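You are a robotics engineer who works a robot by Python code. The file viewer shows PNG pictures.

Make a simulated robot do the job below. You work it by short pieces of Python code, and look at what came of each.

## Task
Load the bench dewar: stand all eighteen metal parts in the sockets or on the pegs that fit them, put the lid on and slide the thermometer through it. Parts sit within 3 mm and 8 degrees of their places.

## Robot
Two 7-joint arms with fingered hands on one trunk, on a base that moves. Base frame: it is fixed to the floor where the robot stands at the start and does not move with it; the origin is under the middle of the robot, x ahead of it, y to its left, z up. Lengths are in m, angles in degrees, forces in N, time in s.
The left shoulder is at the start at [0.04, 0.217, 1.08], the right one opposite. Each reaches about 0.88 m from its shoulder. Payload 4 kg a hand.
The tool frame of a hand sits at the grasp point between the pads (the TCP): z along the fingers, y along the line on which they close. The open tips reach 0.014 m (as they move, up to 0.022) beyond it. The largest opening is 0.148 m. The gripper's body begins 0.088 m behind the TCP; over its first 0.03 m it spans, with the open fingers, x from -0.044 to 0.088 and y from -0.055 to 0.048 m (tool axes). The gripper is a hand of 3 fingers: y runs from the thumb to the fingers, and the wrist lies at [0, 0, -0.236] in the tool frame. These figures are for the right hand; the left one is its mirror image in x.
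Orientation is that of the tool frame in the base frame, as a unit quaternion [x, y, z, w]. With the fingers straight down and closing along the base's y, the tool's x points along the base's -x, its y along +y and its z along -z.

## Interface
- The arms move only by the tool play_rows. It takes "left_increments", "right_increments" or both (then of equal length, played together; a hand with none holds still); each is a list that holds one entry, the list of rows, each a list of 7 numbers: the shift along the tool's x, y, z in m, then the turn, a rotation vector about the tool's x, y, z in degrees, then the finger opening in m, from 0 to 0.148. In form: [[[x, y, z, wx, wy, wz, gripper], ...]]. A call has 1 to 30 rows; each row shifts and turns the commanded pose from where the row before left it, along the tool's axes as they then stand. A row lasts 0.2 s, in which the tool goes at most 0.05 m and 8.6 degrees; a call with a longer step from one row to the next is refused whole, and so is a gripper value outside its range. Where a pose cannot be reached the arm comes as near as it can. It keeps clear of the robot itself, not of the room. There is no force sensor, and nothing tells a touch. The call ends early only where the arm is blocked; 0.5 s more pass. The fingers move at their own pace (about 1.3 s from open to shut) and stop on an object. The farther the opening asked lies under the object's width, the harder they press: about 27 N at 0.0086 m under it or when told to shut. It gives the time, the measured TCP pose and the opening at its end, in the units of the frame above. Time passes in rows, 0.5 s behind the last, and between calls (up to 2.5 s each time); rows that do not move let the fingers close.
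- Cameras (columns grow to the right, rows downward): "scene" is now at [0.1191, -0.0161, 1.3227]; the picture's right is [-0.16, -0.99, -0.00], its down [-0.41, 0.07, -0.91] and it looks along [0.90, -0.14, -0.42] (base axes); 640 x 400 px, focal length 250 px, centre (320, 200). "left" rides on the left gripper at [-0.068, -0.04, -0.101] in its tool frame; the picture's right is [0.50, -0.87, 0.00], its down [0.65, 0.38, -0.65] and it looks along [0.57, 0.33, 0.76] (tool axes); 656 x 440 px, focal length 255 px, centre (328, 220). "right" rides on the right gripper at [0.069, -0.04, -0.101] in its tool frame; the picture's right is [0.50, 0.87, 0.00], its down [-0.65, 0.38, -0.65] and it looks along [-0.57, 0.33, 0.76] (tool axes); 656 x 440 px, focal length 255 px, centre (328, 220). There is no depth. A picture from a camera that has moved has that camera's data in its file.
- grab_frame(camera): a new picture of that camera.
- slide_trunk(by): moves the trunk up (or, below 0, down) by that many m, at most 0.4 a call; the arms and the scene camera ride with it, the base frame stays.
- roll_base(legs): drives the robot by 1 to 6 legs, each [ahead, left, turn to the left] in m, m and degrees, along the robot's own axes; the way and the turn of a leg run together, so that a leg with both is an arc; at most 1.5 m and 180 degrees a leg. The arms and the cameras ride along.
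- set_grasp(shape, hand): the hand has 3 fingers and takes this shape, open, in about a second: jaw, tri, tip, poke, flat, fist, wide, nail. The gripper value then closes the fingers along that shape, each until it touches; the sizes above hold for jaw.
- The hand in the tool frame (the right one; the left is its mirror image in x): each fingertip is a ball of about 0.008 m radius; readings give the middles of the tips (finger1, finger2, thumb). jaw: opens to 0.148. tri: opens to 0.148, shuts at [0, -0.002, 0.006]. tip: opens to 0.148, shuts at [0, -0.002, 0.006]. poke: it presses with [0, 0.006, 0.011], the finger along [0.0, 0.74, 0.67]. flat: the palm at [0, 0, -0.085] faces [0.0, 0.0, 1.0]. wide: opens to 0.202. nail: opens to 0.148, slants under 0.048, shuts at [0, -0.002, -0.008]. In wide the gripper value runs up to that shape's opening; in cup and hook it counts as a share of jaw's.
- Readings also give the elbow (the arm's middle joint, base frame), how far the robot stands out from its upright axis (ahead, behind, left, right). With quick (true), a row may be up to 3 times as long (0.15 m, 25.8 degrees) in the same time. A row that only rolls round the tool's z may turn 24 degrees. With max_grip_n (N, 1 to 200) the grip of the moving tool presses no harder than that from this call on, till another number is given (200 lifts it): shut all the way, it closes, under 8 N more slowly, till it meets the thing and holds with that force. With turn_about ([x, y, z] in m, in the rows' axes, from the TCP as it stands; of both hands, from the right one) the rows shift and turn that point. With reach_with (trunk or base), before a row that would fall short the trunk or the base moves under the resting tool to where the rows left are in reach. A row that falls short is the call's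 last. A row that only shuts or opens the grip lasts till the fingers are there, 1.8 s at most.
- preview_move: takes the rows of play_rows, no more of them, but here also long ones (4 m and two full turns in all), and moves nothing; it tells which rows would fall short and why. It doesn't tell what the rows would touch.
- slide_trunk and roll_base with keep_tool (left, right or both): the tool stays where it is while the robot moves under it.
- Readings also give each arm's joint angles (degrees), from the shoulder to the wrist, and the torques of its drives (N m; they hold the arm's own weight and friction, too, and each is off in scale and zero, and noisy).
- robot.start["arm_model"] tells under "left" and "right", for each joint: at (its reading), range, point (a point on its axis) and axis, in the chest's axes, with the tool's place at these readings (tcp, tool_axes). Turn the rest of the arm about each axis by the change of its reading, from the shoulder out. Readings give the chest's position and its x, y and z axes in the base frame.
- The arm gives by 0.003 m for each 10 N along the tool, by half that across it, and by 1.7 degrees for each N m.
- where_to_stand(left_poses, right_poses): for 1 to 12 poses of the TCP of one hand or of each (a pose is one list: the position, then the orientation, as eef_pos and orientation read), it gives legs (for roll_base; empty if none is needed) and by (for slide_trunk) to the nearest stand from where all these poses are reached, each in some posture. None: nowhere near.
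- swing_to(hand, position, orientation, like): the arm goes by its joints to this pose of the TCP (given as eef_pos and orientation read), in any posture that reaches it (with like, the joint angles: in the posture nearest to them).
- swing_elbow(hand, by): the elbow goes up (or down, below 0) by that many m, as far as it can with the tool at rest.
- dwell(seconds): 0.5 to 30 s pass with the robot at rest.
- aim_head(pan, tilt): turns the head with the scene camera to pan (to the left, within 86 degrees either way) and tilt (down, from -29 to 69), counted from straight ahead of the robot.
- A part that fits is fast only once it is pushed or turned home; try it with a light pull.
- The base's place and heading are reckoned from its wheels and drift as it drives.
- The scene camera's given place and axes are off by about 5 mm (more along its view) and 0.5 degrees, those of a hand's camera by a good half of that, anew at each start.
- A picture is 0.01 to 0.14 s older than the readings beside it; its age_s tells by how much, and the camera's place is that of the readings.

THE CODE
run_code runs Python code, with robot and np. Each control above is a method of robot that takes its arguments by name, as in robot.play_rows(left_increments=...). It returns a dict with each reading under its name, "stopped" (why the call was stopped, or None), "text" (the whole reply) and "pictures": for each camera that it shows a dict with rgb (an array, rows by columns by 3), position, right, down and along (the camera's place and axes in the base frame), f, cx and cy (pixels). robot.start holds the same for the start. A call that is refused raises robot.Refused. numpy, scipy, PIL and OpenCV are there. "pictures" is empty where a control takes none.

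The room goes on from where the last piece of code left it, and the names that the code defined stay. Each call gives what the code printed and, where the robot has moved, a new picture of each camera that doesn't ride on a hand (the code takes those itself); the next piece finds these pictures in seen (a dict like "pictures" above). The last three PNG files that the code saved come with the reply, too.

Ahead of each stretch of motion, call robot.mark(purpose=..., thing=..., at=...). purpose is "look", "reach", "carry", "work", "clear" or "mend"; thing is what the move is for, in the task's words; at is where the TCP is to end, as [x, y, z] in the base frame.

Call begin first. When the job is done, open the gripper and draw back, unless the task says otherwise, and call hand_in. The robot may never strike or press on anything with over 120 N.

Request:
begin()

```text
The code runs in /workdir/runs/start0.
clock: 0.0
left_eef_pos: [0.4469, 0.0658, 1.2248]
left_orientation: [0.0, 1.0, 0.0, 0.0]
left_grip_width: 0.148
left_shape: jaw
left_fingertips: [[-0.0705, 0.0408, 0.0064], [0.0706, 0.0416, 0.006], [0.0005, -0.0822, 0.0058]]
left_joint angles: [140.9, 12.1, -105.3, 65.7, -95.2, 137.3, -87.8]
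left_joint torques: [10.86, 1.42, 3.2, -4.1, -0.02, 0.0, -0.07]
left_elbow: [0.2728, 0.2647, 1.3538]
right_eef_pos: [0.3733, -0.2567, 1.1887]
right_orientation: [-0.001, 1.0, 0.001, 0.0]
right_grip_width: 0.1479
right_shape: jaw
right_fingertips: [[0.0711, 0.0417, 0.0064], [-0.0713, 0.0404, 0.0053], [-0.0007, -0.0819, 0.0065]]
right_joint angles: [-13.1, 146.5, 38.9, 96.3, -72.5, 115.1, 87.4]
right_joint torques: [12.09, 7.76, 2.55, -5.0, -0.03, -0.01, -0.02]
right_elbow: [0.1349, -0.4025, 1.382]
trunk travel left (down, up): [-0.25, 0.256]
robot x, y, heading: [-0.002, 0.001, -0.2]
stands out: [0.542, 0.276, 0.34, 0.485]
chest position: [0.0038, -0.0003, 1.0799]
chest axes: [[1.0, 0.0, -0.0036], [0.0, 1.0, 0.0009], [0.0036, -0.0009, 1.0]]
head pan, tilt: [-9.0, 24.5]
at 0 s; pictures: scene
```

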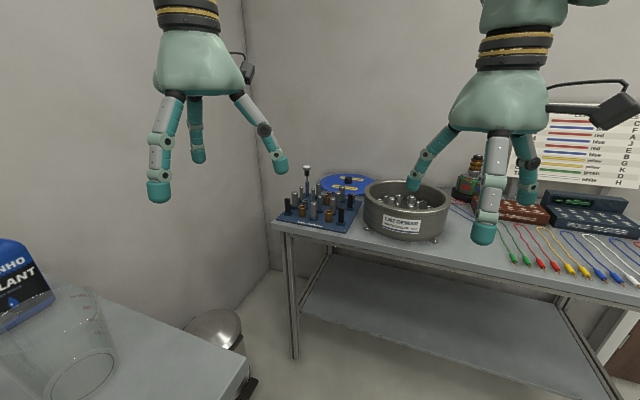

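```python
import json
from PIL import Image
s=robot.start
print(s.keys())
print(s['text'])
print(json.dumps(s['arm_model'],default=str))
def sv(p,name,scale=1,box=None):
    im=Image.fromarray(np.asarray(p['rgb']).astype('uint8'))
    if box: im=im.crop(box)
    if scale!=1: im=im.resize((int(im.width*scale),int(im.height*scale)),Image.LANCZOS)
    im.save(name)
for c in ['scene','left','right']:
    r=robot.grab_frame(camera=c)
    p=r['pictures'][c]
    print({k:v for k,v in p.items() if k!='rgb'})
    sv(p,c+'.png',2)
```

```text
dict_keys(['stopped', 'text', 'clock', 'left_eef_pos', 'left_orientation', 'left_grip_width', 'left_shape', 'left_fingertips', 'left_joint angles', 'left_joint torques', 'left_elbow', 'right_eef_pos', 'right_orientation', 'right_grip_width', 'right_shape', 'right_fingertips', 'right_joint angles', 'right_joint torques', 'right_elbow', 'trunk travel left (down, up)', 'robot x, y, heading', 'stands out', 'chest position', 'chest axes', 'head pan, tilt', 'pictures', 'arm_model'])
clock: 0.0
left_eef_pos: [0.4469, 0.0658, 1.2248]
left_orientation: [0.0, 1.0, 0.0, 0.0]
left_grip_width: 0.148
left_shape: jaw
left_fingertips: [[-0.0705, 0.0408, 0.0064], [0.0706, 0.0416, 0.006], [0.0005, -0.0822, 0.0058]]
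left_joint angles: [140.9, 12.1, -105.3, 65.7, -95.2, 137.3, -87.8]
left_joint torques: [10.86, 1.42, 3.2, -4.1, -0.02, 0.0, -0.07]
left_elbow: [0.2728, 0.2647, 1.3538]
right_eef_pos: [0.3733, -0.2567, 1.1887]
right_orientation: [-0.001, 1.0, 0.001, 0.0]
right_grip_width: 0.1479
right_shape: jaw
right_fingertips: [[0.0711, 0.0417, 0.0064], [-0.0713, 0.0404, 0.0053], [-0.0007, -0.0819, 0.0065]]
right_joint angles: [-13.1, 146.5, 38.9, 96.3, -72.5, 115.1, 87.4]
right_joint torques: [12.09, 7.76, 2.55, -5.0, -0.03, -0.01, -0.02]
right_elbow: [0.1349, -0.4025, 1.382]
trunk travel left (down, up): [-0.25, 0.256]
robot x, y, heading: [-0.002, 0.001, -0.2]
stands out: [0.542, 0.276, 0.34, 0.485]
chest position: [0.0038, -0.0003, 1.0799]
chest axes: [[1.0, 0.0, -0.0036], [0.0, 1.0, 0.0009], [0.0036, -0.0009, 1.0]]
head pan, tilt: [-9.0, 24.5]
{"left": {"at": [140.9, 12.07, -105.3, 65.68, -95.21, 137.32, -87.81], "range": [[-66.0, 170.0], [-23.0, 147.0], [-147.0, 147.0], [2.0, 144.0], [-164.0, 164.0], [-164.0, 164.0], [-172.0, 172.0]], "point": [[0.0361, 0.1473, 0.0008], [0.0361, 0.2175, 0.0008], [0.1034, 0.2405, 0.0841], [0.2703, 0.2658, 0.2784], [0.3324, 0.2145, 0.3266], [0.4373, 0.0685, 0.3845], [0.4377, 0.0683, 0.3295]], "axis": [[0.0, -1.0, 0.0009], [-0.7783, 0.0005, 0.6278], [-0.614, -0.2098, -0.7609], [0.7161, 0.2575, -0.6488], [-0.5555, 0.7731, -0.3062], [0.0304, 0.8663, 0.4986], [-0.0064, 0.0021, 1.0]], "slides": [false, false, false, false, false, false, false], "tcp": [0.4389, 0.068, 0.1488], "tool_axes": [[-1.0, 0.0005, -0.0064], [0.0005, 1.0, -0.0021], [0.0064, -0.0021, -1.0]]}, "right": {"at": [-13.13, 146.47, 38.92, 96.29, -72.49, 115.15, 87.39], "range": [[-66.0, 170.0], [-23.0, 147.0], [-147.0, 147.0], [2.0, 144.0], [-164.0, 164.0], [-164.0, 164.0], [-172.0, 172.0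]], "point": [[0.0361, -0.1455, 0.0011], [0.0361, -0.2156, 0.0011], [0.0565, -0.2761, 0.0902], [0.1294, -0.4014, 0.303], [0.2097, -0.3644, 0.3344], [0.3628, -0.2547, 0.3483], [0.3631, -0.2546, 0.2933]], "axis": [[0.0, -1.0, 0.0009], [-0.9747, 0.0002, 0.2237], [0.1865, -0.5516, 0.813], [-0.5162, 0.649, 0.5588], [0.8104, 0.5812, 0.0736], [0.0421, 0.8652, -0.4997], [0.0061, 0.0003, -1.0]], "slides": [false, false, false, false, false, false, false], "tcp": [0.3642, -0.2546, 0.1126], "tool_axes": [[-1.0, -0.0004, -0.0061], [-0.0004, 1.0, 0.0003], [0.0061, 0.0003, -1.0]]}}
{'position': array([ 0.1191, -0.0161,  1.3227]), 'right': array([-1.559e-01, -9.878e-01, -3.000e-04]), 'down': array([-0.4132,  0.0655, -0.9083]), 'along': array([ 0.8972, -0.1415, -0.4184]), 'f': 249.8, 'cx': 320.0, 'cy': 200.0, 'age_s': 0.122}
{'position': array([0.5152, 0.0253, 1.3253]), 'right': array([-0.5004, -0.8658,  0.0014]), 'down': array([-0.6546,  0.3794,  0.6539]), 'along': array([-0.5667,  0.3263, -0.7566]), 'f': 254.8, 'cx': 328.0, 'cy': 220.0, 'age_s': 0.138}
{'position': array([ 0.3051, -0.296 ,  1.2884]), 'right': array([-0.4992,  0.8665,  0.0017]), 'down': array([0.6561, 0.3767, 0.6539]), 'along': array([ 0.566 ,  0.3276, -0.7566]), 'f': 254.8, 'cx': 328.0, 'cy': 220.0, 'age_s': 0.115}
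at 0 s; pictures: scene.png, left.png, right.png
```

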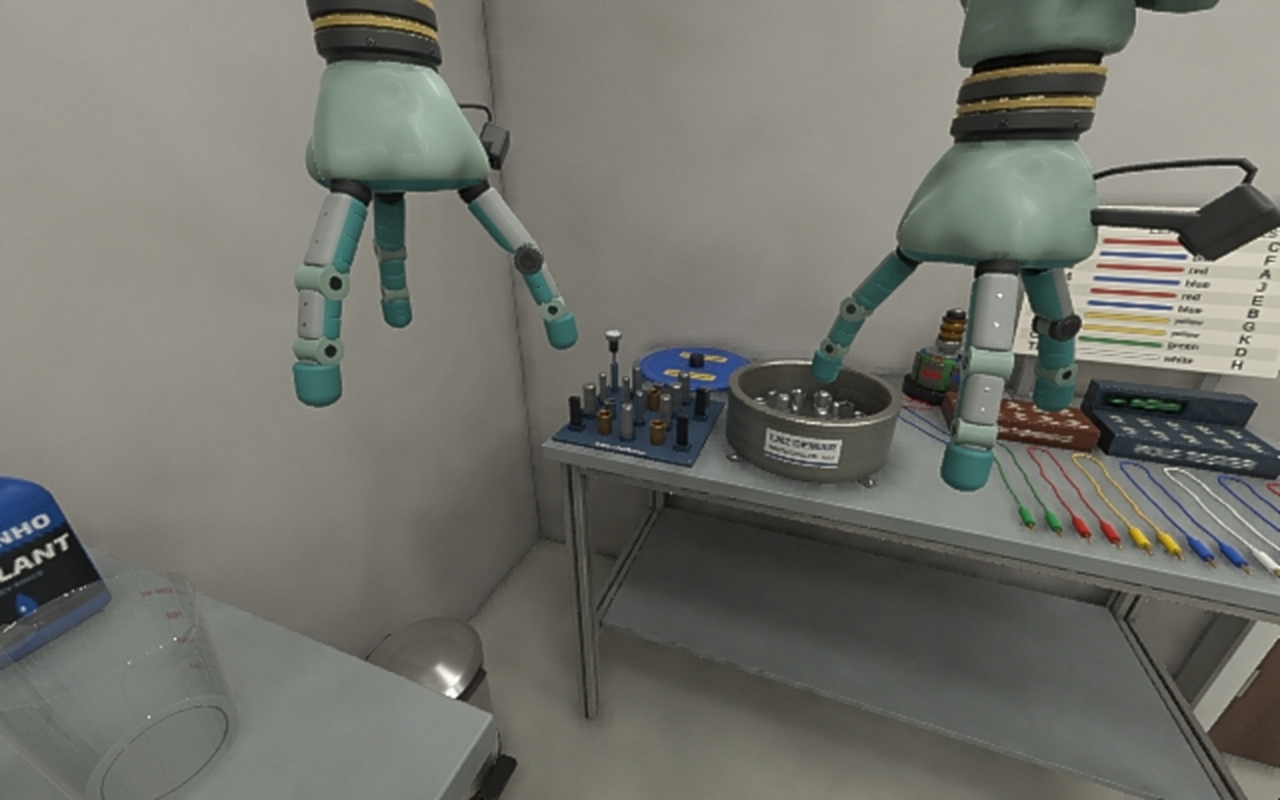

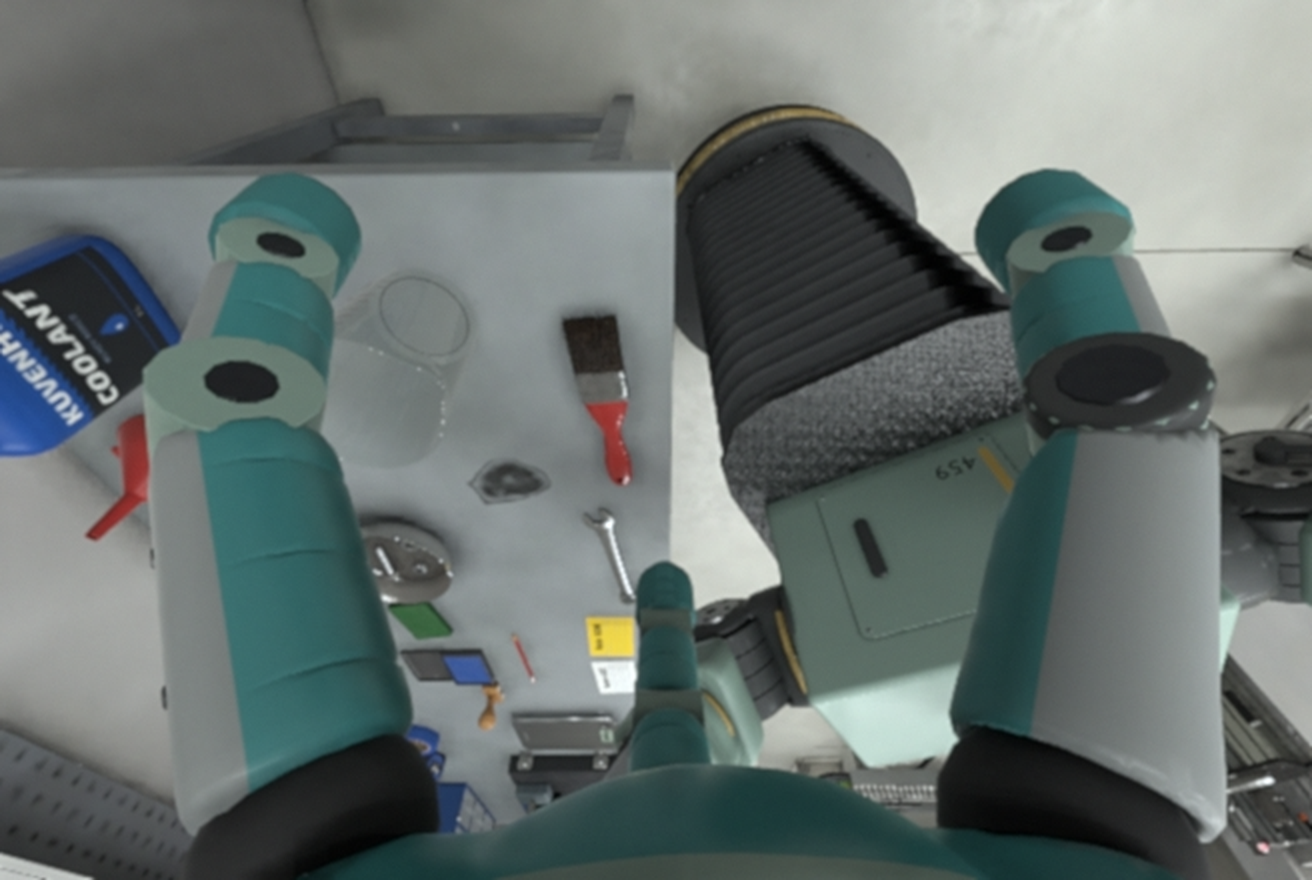

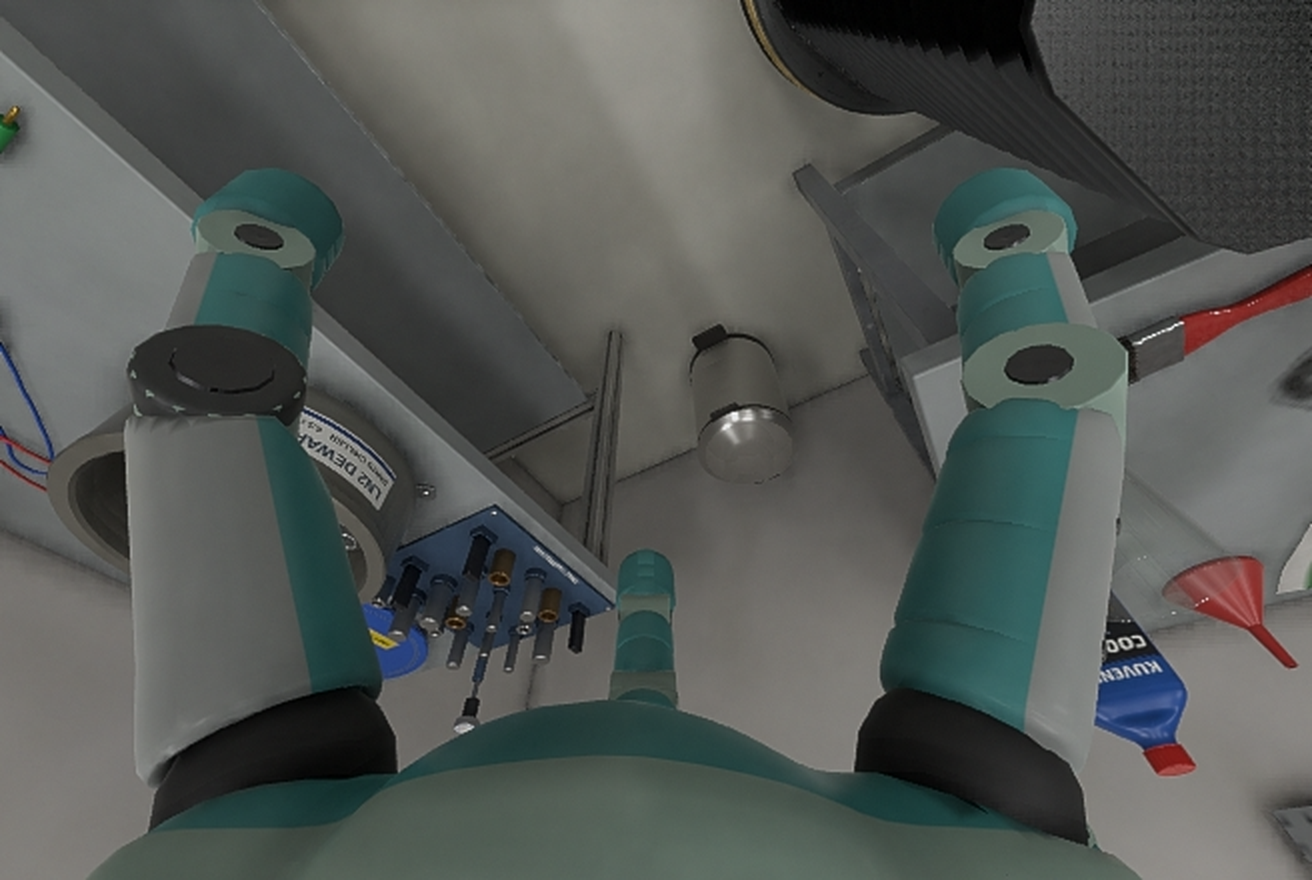

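```python
P0={c:robot.grab_frame(camera=c)['pictures'][c] for c in ['scene','left','right']}
sv(P0['scene'],'a.png',6,(260,150,470,270))
sv(P0['right'],'b.png',6,(150,220,330,380))
def ray(p,u,v):
    d=np.array(p['along'])+np.array(p['right'])*(u-p['cx'])/p['f']+np.array(p['down'])*(v-p['cy'])/p['f']
    return np.array(p['position']),d/np.linalg.norm(d)
def tri(*obs):
    A=np.zeros((3,3));b=np.zeros(3)
    rs=[ray(*o) for o in obs]
    for o,d in rs:
        M=np.eye(3)-np.outer(d,d);A+=M;b+=M@o
    x=np.linalg.solve(A,b)
    return x,[float(np.linalg.norm(np.cross(x-o,d))) for o,d in rs]
def onz(p,u,v,z):
    o,d=ray(p,u,v);return o+d*(z-o[2])/d[2]
def proj(p,X):
    X=np.asarray(X,float);d=X-np.array(p['position'])
    z=d@np.array(p['along'])
    return np.stack([p['cx']+p['f']*(d@np.array(p['right']))/z,p['cy']+p['f']*(d@np.array(p['down']))/z],-1)
np.set_printoptions(precision=4,suppress=True,linewidth=160)
print(tri((P0['scene'],307,167.5),(P0['right'],232.5,362)))
print(tri((P0['scene'],346,232),(P0['right'],247,252.5)))
print(tri((P0['scene'],276,219),(P0['right'],308,303)))
```

```text
(array([ 1.1916, -0.1271,  0.9821]), [0.004711843321572612, 0.004711843321572734])
(array([ 0.8472, -0.227 ,  0.8449]), [0.0067877631222974, 0.0067877631222971])
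(array([0.9791, 0.0188, 0.8473]), [0.005520210437714741, 0.005520210437714717])
at 0 s; pictures: a.png, b.png
```

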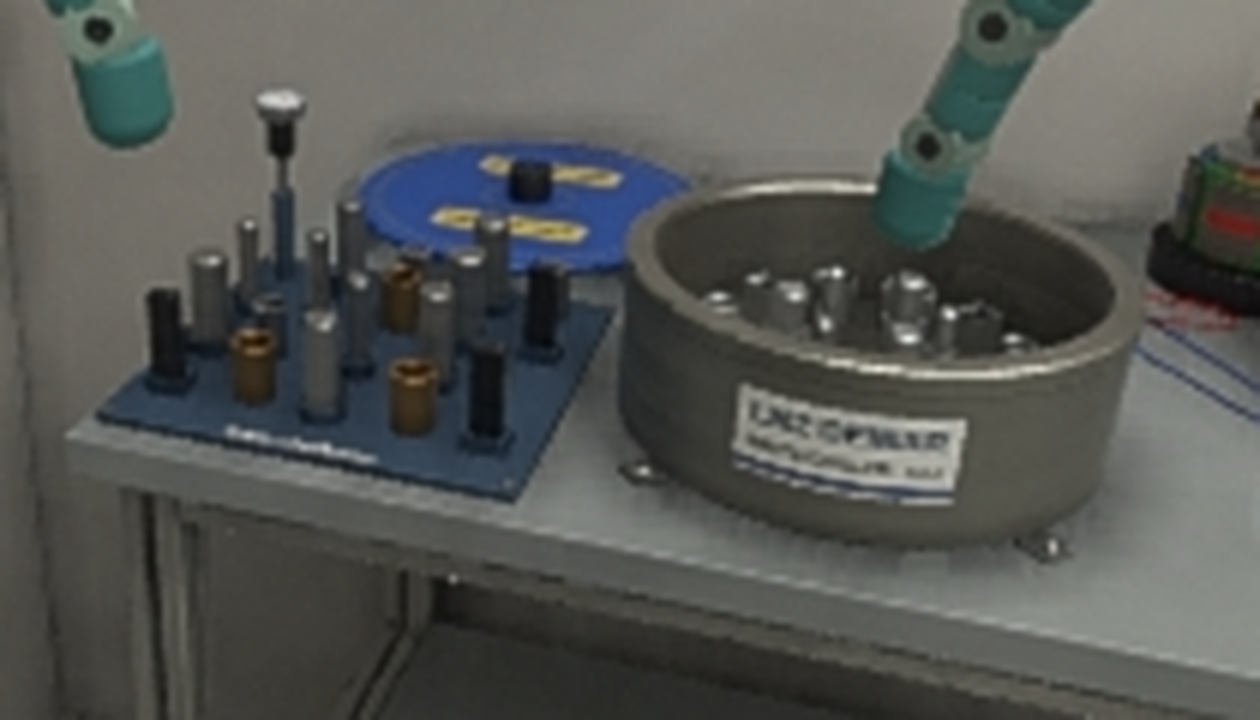

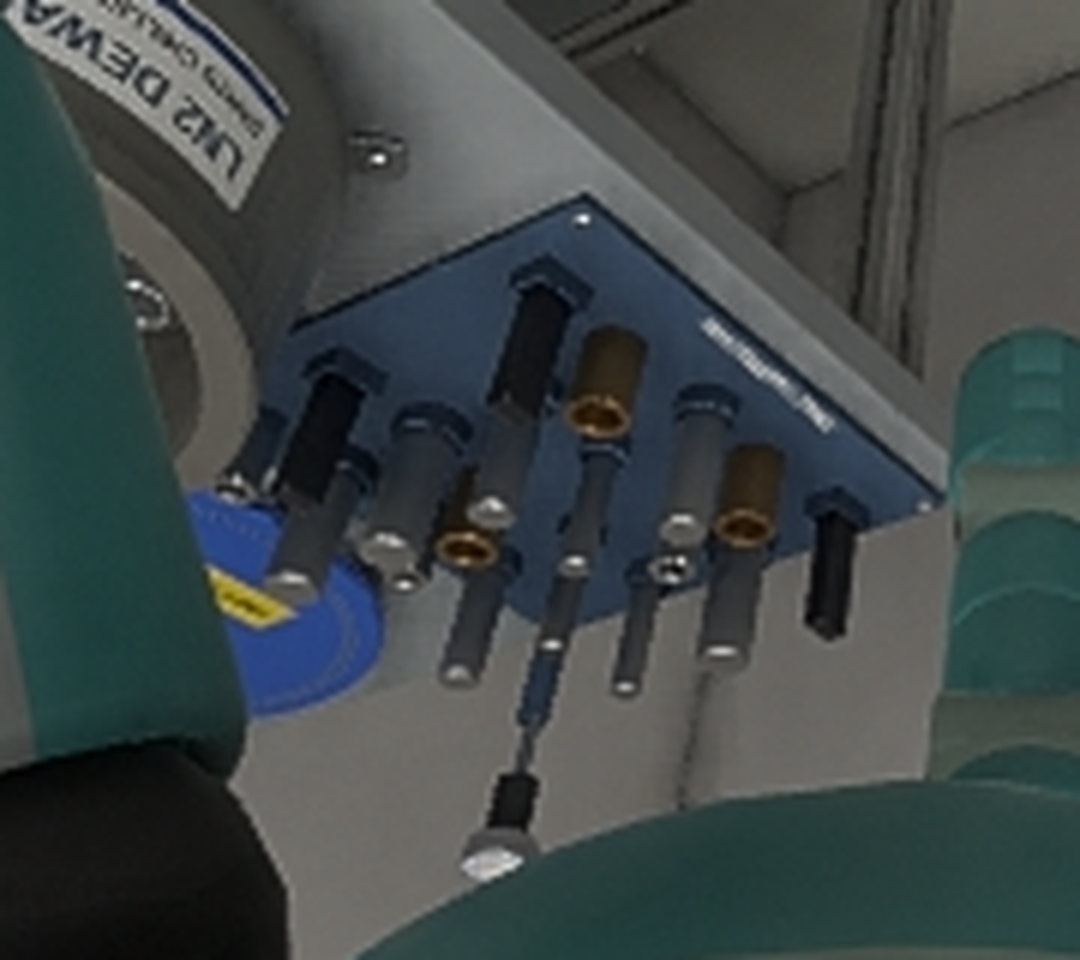

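```python
p=P0['scene']
for n,(u,v,z) in dict(edgeL=(271,222.5,.84),edgeR=(640,294,.84),edgeM=(470,262,.84),trayFL=(276.5,219,.845),trayFR=(346,232,.845),trayBR=(362.5,201,.845),lid=(348.5,183,.86),dewL=(364,192,.95),dewR=(450,199,.95),dewF=(408,212,.95),dewB=(398,180,.95),footL=(367,228,.84),footR=(434.5,241,.84),backR=(450,188,.84),legfloor=(295,358,0),bin=(228,370,0.1),otherCorner=(246,357,.84),otherEdge=(95,293,.84)).items():
    print(n,onz(p,u,v,z))
p=P0['left']
for n,(u,v,z) in dict(corner=(337,85,.84),e2=(334,290,.84),e3=(0,88,.84),baseedge=(390,52,0.15)).items():
    print(n,onz(p,u,v,z))
print(tri((P0['scene'],246,357),(P0['left'],337,85),(P0['right'],453,180)))
```

```text
edgeL [0.9786 0.04   0.84  ]
edgeR [ 0.4631 -0.8933  0.84  ]
edgeM [ 0.6445 -0.5545  0.84  ]
trayFL [0.9942 0.0187 0.845 ]
trayFR [ 0.8588 -0.2268  0.845 ]
trayBR [ 1.1026 -0.3662  0.845 ]
lid [ 1.2966 -0.3517  0.86  ]
dewL [ 0.9643 -0.3201  0.95  ]
dewR [ 0.8536 -0.6052  0.95  ]
dewF [ 0.7824 -0.4083  0.95  ]
dewB [ 1.0694 -0.5067  0.95  ]
footL [ 0.8813 -0.313   0.84  ]
footR [ 0.7636 -0.5123  0.84  ]
backR [ 1.1953 -0.8642  0.84  ]
legfloor [ 0.987  -0.0177  0.    ]
bin [0.9135 0.2987 0.1   ]
otherCorner [0.4527 0.0777 0.84  ]
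otherEdge [0.6832 0.477  0.84  ]
corner [0.4107 0.067  0.84  ]
e2 [-0.1227  0.3703  0.84  ]
e3 [0.6995 0.5757 0.84  ]
baseedge [ 0.261  -0.1079  0.15  ]
(array([0.4204, 0.0632, 0.8649]), [0.014901608452863445, 0.004520070258766557, 0.014343225393799194])
at 0 s; pictures: none, as the robot has not moved
```

```python
th=np.radians(-29)
def room(x):
    x=np.asarray(x);return np.array([x[0]*np.cos(th)+x[1]*np.sin(th),-x[0]*np.sin(th)+x[1]*np.cos(th),x[2]])
sv(P0['left'],'a.png',4,(250,20,500,200))
sv(P0['right'],'b.png',4,(250,0,520,260))
sv(P0['scene'],'c.png',3,(170,190,640,400))
print('leg main',room(tri((P0['scene'],295.5,358),(P0['right'],307.5,166))[0]))
x,e=tri((P0['left'],312,48),(P0['right'],401,84));print('leg other',room(x),e)
x,e=tri((P0['scene'],300,311),(P0['right'],296,203));print('shelf corner',room(x),e)
for z in [0.05,0.1,0.15,0.2,0.25,0.3]:
    print(z,[round(float(np.hypot(*onz(P0['left'],u,v,z)[:2])),3) for u,v in [(340,88),(360,65),(390,52),(420,58),(445,80),(457,105)]],[round(float(np.hypot(*onz(P0['right'],u,v,z)[:2])),3) for u,v in [(371,2),(385,30),(410,50),(440,57)]])
```

```text
leg main [ 0.898   0.4698 -0.0535]
leg other [ 0.2645  0.3484 -0.1106] [0.003553289304267058, 0.0035532893042671586]
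shelf corner [0.9265 0.4484 0.2966] [0.001842015973273129, 0.0018420159732728887]
0.05 [0.257, 0.26, 0.267, 0.271, 0.295, 0.341] [0.277, 0.276, 0.281, 0.301]
0.1 [0.265, 0.27, 0.275, 0.272, 0.284, 0.32] [0.282, 0.28, 0.279, 0.291]
0.15 [0.274, 0.28, 0.282, 0.273, 0.275, 0.3] [0.288, 0.283, 0.278, 0.282]
0.2 [0.282, 0.29, 0.29, 0.276, 0.268, 0.282] [0.294, 0.288, 0.277, 0.274]
0.25 [0.291, 0.3, 0.299, 0.28, 0.262, 0.265] [0.3, 0.292, 0.277, 0.268]
0.3 [0.3, 0.31, 0.307, 0.285, 0.258, 0.251] [0.306, 0.297, 0.278, 0.262]
at 0 s; pictures: a.png, b.png, c.png
```

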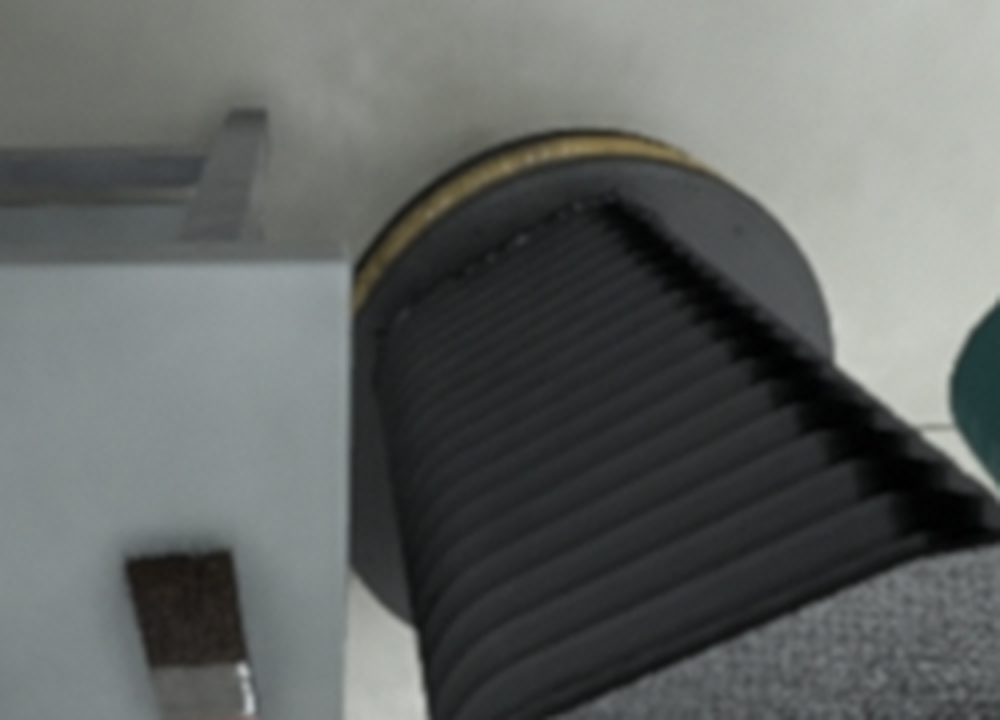

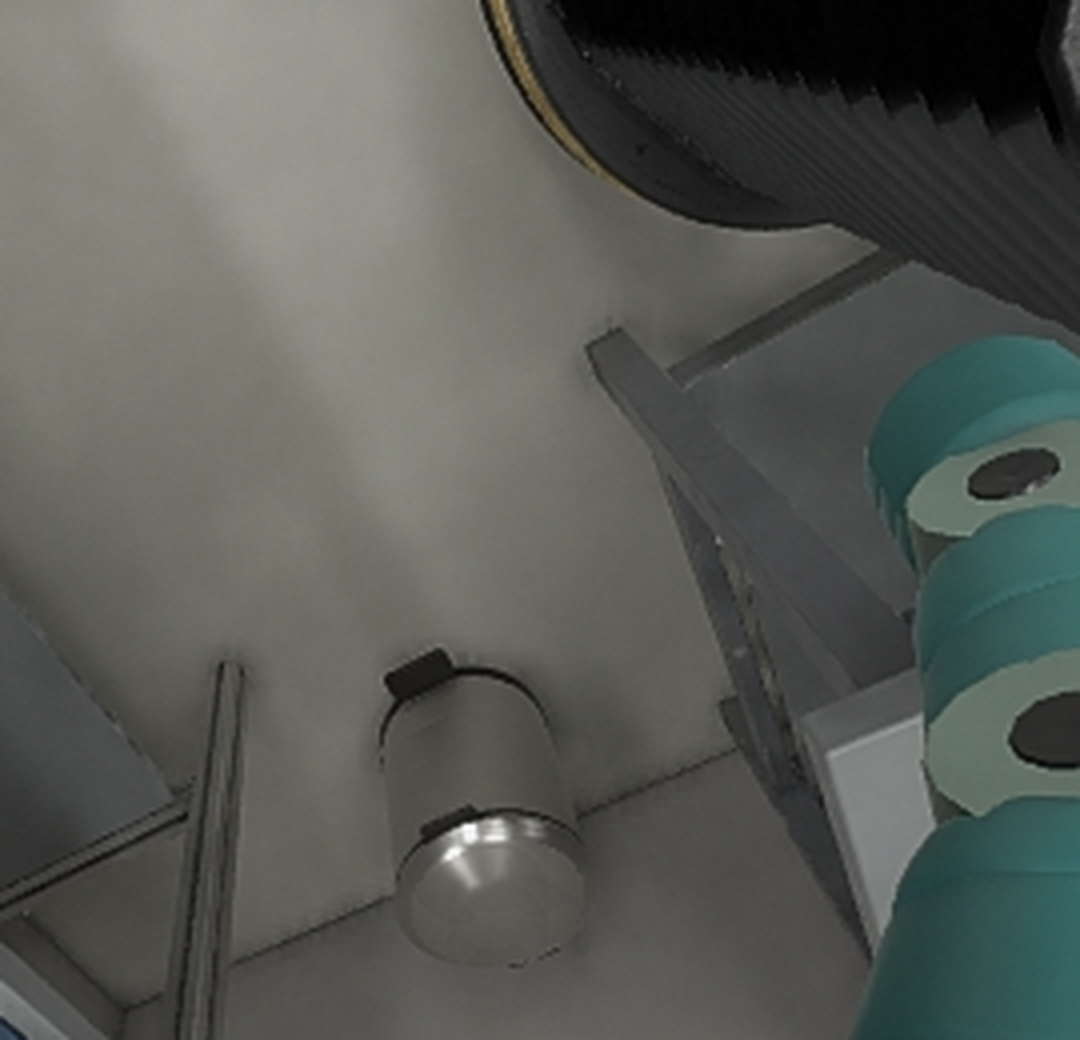

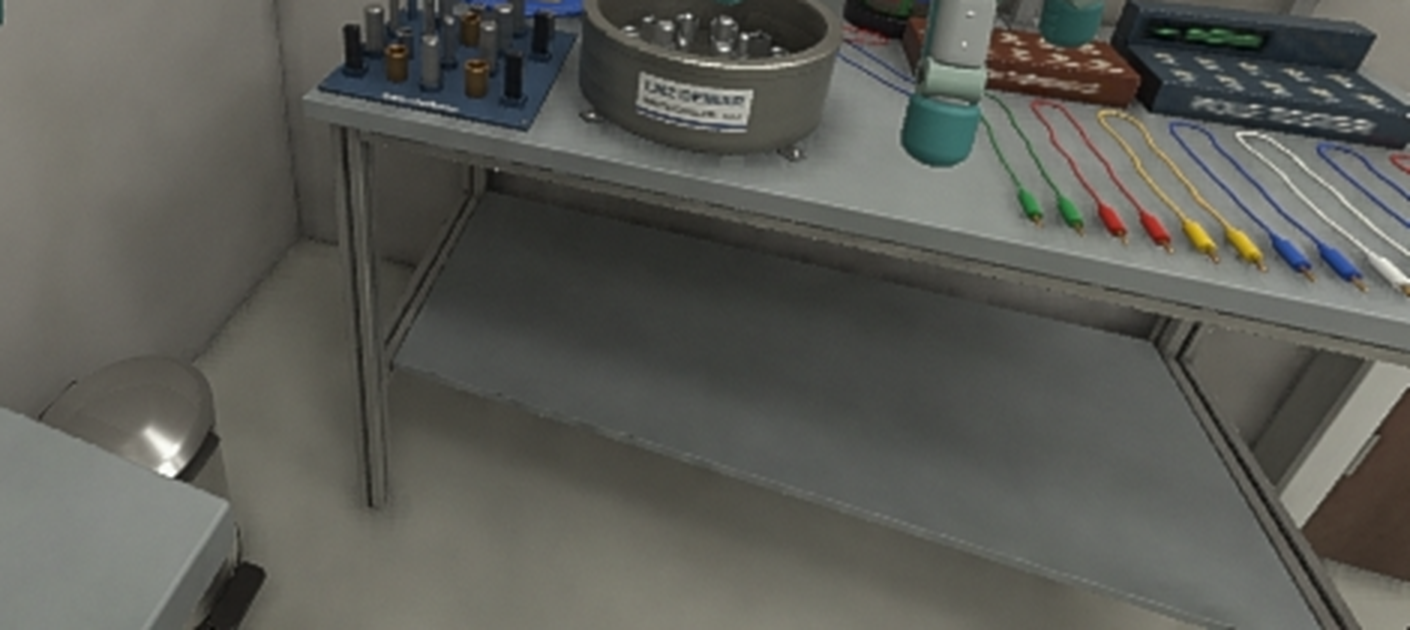

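```python
p=P0['left']
for z in [.15,.2,.25]: print(z,onz(p,346,102,z),onz(p,403,70,z))
for z in [.6,.7,.8,.9]: print(z,onz(p,366,215,z),onz(p,500,156,z),onz(p,384,252,z),onz(p,512,208,z))
print(tri((P0['left'],500,156),(P0['right'],513,15)))
print(tri((P0['left'],366,215),(P0['right'],592,110)))
```

```text
0.15 [0.1836 0.1245 0.15  ] [ 0.1767 -0.1311  0.15  ]
0.2 [0.1977 0.1203 0.2   ] [ 0.1911 -0.1245  0.2   ]
0.25 [0.2118 0.1161 0.25  ] [ 0.2055 -0.1178  0.25  ]
0.6 [-0.0774  0.2042  0.6   ] [-0.0683 -0.2534  0.6   ] [-0.3012  0.2229  0.6   ] [-0.3123 -0.2669  0.6   ]
0.7 [0.0043 0.1795 0.7   ] [ 0.0121 -0.215   0.7   ] [-0.1887  0.1956  0.7   ] [-0.1982 -0.2266  0.7   ]
0.8 [0.086  0.1549 0.8   ] [ 0.0926 -0.1765  0.8   ] [-0.0761  0.1684  0.8   ] [-0.0841 -0.1863  0.8   ]
0.9 [0.1677 0.1302 0.9   ] [ 0.173  -0.1381  0.9   ] [0.0365 0.1412 0.9   ] [ 0.03  -0.146  0.9  ]
(array([ 0.2161, -0.1204,  0.9488]), [0.0034325348055936735, 0.003432534805593708])
(array([0.2034, 0.1131, 0.9131]), [0.022077324577836656, 0.02207732457783672])
at 0 s; pictures: none, as the robot has not moved
```

```python
robot.mark(purpose="reach",thing="metal parts on the bench",at=[0.94,-0.42,1.22])
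r=robot.roll_base(legs=[[0,0,-28.8],[0.575,0.02,0]])
print(r['text'])
robot.mark(purpose="look",thing="dewar and parts",at=list(map(float,r['left_eef_pos'])))
r=robot.aim_head(pan=18,tilt=48)
print(r['text'])
P1={c:robot.grab_frame(camera=c)['pictures'][c] for c in ['scene','left','right']}
R1=r
for c in P1: sv(P1[c],c+'.png',2)
```

```text
clock: 5.8
left_eef_pos: [0.9346, -0.4279, 1.2244]
left_orientation: [0.251, 0.968, 0.0, -0.002]
left_grip_width: 0.148
left_shape: jaw
left_fingertips: [[-0.0705, 0.0408, 0.0064], [0.0706, 0.0416, 0.006], [0.0005, -0.0822, 0.0058]]
left_joint angles: [140.9, 12.0, -105.5, 65.5, -95.2, 137.4, -88.0]
left_joint torques: [11.18, 1.55, 3.43, -3.64, 0.07, 0.01, -0.04]
left_elbow: [0.882, -0.169, 1.3565]
right_eef_pos: [0.7121, -0.6719, 1.187]
right_orientation: [0.253, 0.968, 0.002, -0.001]
right_grip_width: 0.1479
right_shape: jaw
right_fingertips: [[0.0711, 0.0417, 0.0064], [-0.0713, 0.0404, 0.0053], [-0.0007, -0.0819, 0.0065]]
right_joint angles: [-13.2, 146.5, 38.9, 96.1, -72.4, 115.2, 87.3]
right_joint torques: [13.11, 7.62, 2.62, -4.72, -0.02, 0.05, 0.0]
right_elbow: [0.4343, -0.6832, 1.3831]
trunk travel left (down, up): [-0.25, 0.256]
robot x, y, heading: [0.5112, -0.2605, -29.1]
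stands out: [0.544, 0.276, 0.34, 0.484]
chest position: [0.5137, -0.2686, 1.0791]
chest axes: [[0.8731, -0.4876, -0.0043], [0.4876, 0.8731, 0.0008], [0.0034, -0.0028, 1.0]]
head pan, tilt: [-9.0, 24.5]
clock: 7.1
left_eef_pos: [0.933, -0.4273, 1.2234]
left_orientation: [0.251, 0.968, 0.0, -0.001]
left_grip_width: 0.148
left_shape: jaw
left_fingertips: [[-0.0705, 0.0408, 0.0064], [0.0706, 0.0416, 0.006], [0.0005, -0.0822, 0.0058]]
left_joint angles: [140.9, 12.0, -105.4, 65.6, -95.2, 137.4, -88.0]
left_joint torques: [10.79, 1.18, 3.22, -4.09, 0.0, 0.01, -0.07]
left_elbow: [0.882, -0.169, 1.3565]
right_eef_pos: [0.7106, -0.6717, 1.1878]
right_orientation: [0.253, 0.968, 0.002, 0.0]
right_grip_width: 0.1479
right_shape: jaw
right_fingertips: [[0.0711, 0.0417, 0.0064], [-0.0713, 0.0404, 0.0053], [-0.0007, -0.0819, 0.0065]]
right_joint angles: [-13.2, 146.5, 38.9, 96.2, -72.4, 115.2, 87.3]
right_joint torques: [11.9, 7.58, 2.57, -5.0, -0.04, 0.0, -0.04]
right_elbow: [0.4325, -0.6829, 1.383]
trunk travel left (down, up): [-0.25, 0.256]
robot x, y, heading: [0.5112, -0.2605, -29.1]
stands out: [0.543, 0.276, 0.34, 0.484]
chest position: [0.5132, -0.2686, 1.0773]
chest axes: [[0.8731, -0.4876, -0.0036], [0.4876, 0.8731, 0.0009], [0.0028, -0.0025, 1.0]]
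head pan, tilt: [18.1, 48.0]
at 7 s; pictures: scene, scene.png, left.png, right.png
```

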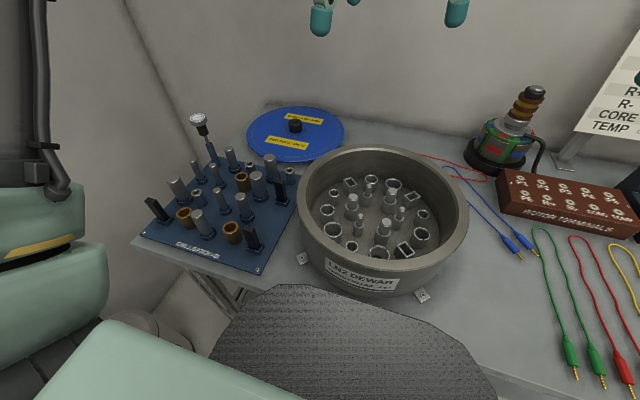

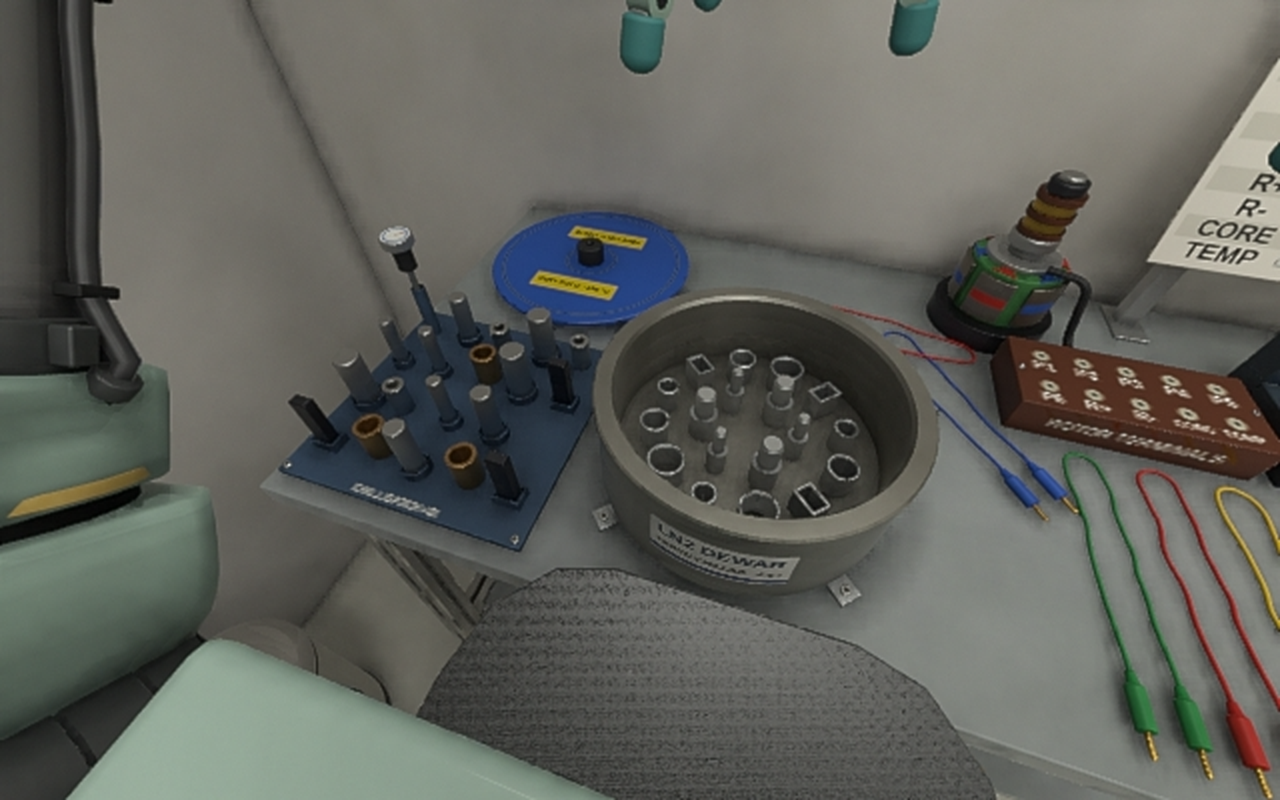

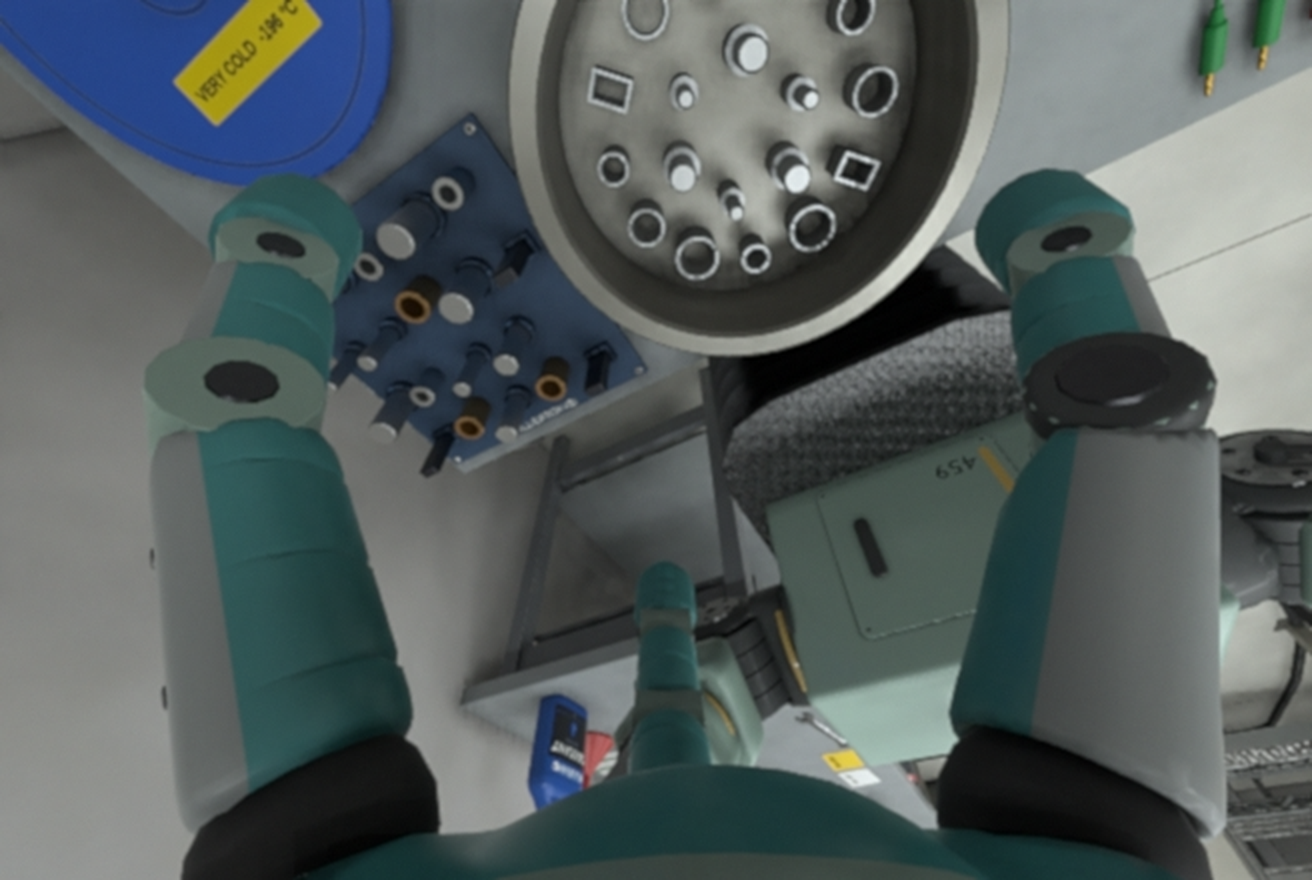

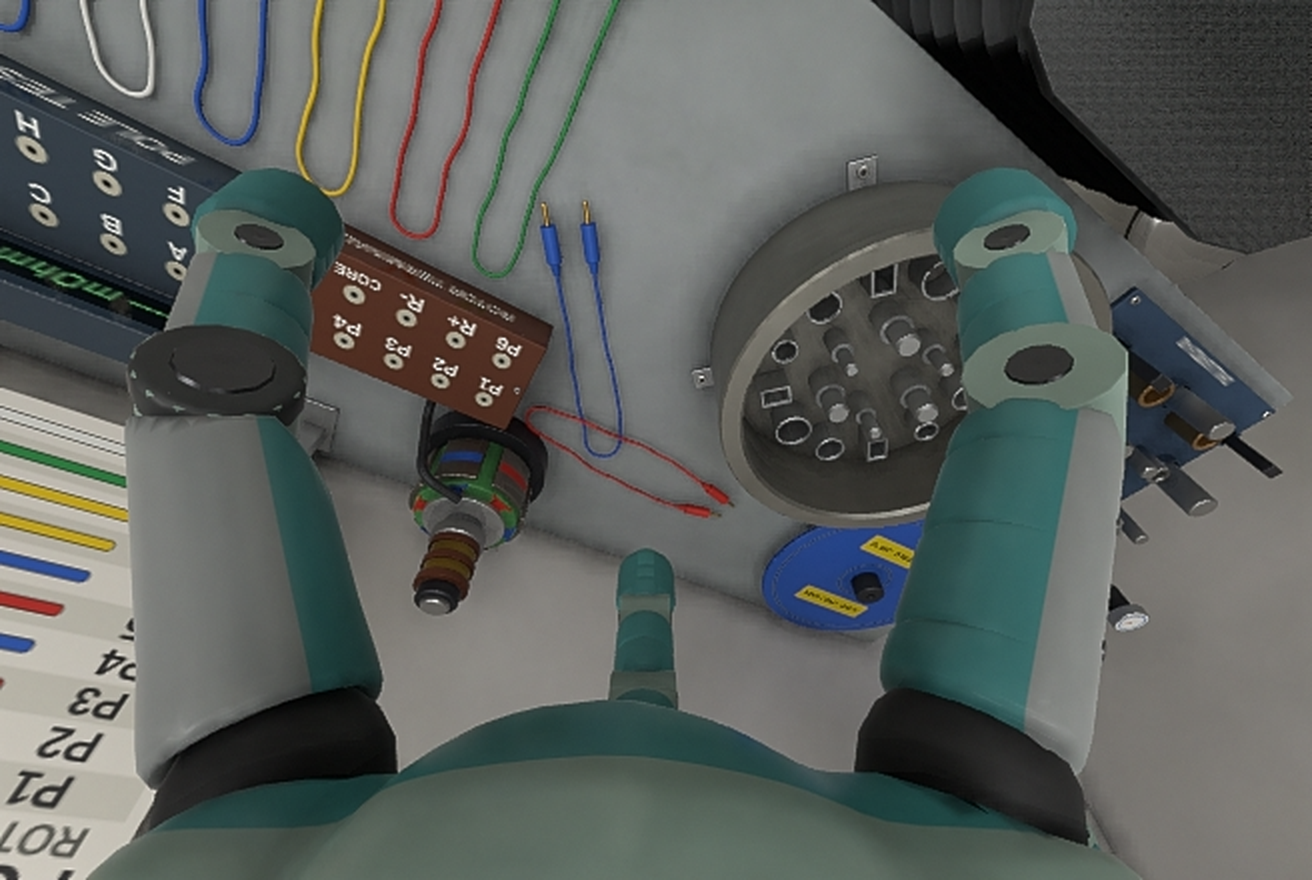

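```python
a=robot.grab_frame(camera='left')['pictures']['left']; b=robot.grab_frame(camera='left')['pictures']['left']
print(np.abs(a['rgb'].astype(float)-b['rgb']).mean(), a['position'],b['position'])
def avg(c,n=6):
    ps=[robot.grab_frame(camera=c)['pictures'][c] for _ in range(n)]
    q=dict(ps[-1]); q['rgb']=np.mean([x['rgb'].astype(float) for x in ps],0); return q
from PIL import ImageDraw
def zoom(p,name,box,scale,pts=None,gain=1,gamma=1,lines=None,grid=True):
    a=np.clip(255*(np.asarray(p['rgb'],float)/255*gain)**gamma,0,255).astype('uint8')
    im=Image.fromarray(a).crop(box); im=im.resize((int(im.width*scale),int(im.height*scale)),Image.BICUBIC)
    d=ImageDraw.Draw(im)
    if grid:
        st=10 if scale>=5 else 20
        for u in range((box[0]//st+1)*st,box[2],st):
            d.line([((u-box[0])*scale,0),((u-box[0])*scale,6)],fill='yellow'); d.text(((u-box[0])*scale-8,7),str(u),fill='yellow')
        for v in range((box[1]//st+1)*st,box[3],st):
            d.line([(0,(v-box[1])*scale),(6,(v-box[1])*scale)],fill='yellow'); d.text((8,(v-box[1])*scale-5),str(v),fill='yellow')
    if lines is not None:
        for L in lines:
            col='red'
            if isinstance(L,tuple): L,col=L
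            d.line([((u-box[0])*scale,(v-box[1])*scale) for u,v in L],fill=col)
    if pts is not None:
        for k,(u,v) in pts.items():
            x,y=(u-box[0])*scale,(v-box[1])*scale
            d.line([(x-4,y),(x+4,y)],fill='red');d.line([(x,y-4),(x,y+4)],fill='red');d.text((x+5,y+3),str(k),fill='cyan')
    if name: im.save(name)
    return im
P1={c:avg(c) for c in ['scene','left','right']}
zoom(P1['scene'],'a.png',(135,100,310,280),7,gamma=.75)
zoom(P1['scene'],'b.png',(295,140,470,280),7,gamma=.75)
zoom(P1['left'],'c.png',(150,0,470,245),4,gamma=.75)
```

```text
1.2098323170731706 [ 0.973  -0.4958  1.3252] [ 0.973  -0.4958  1.3252]
at 7 s; pictures: a.png, b.png, c.png
```

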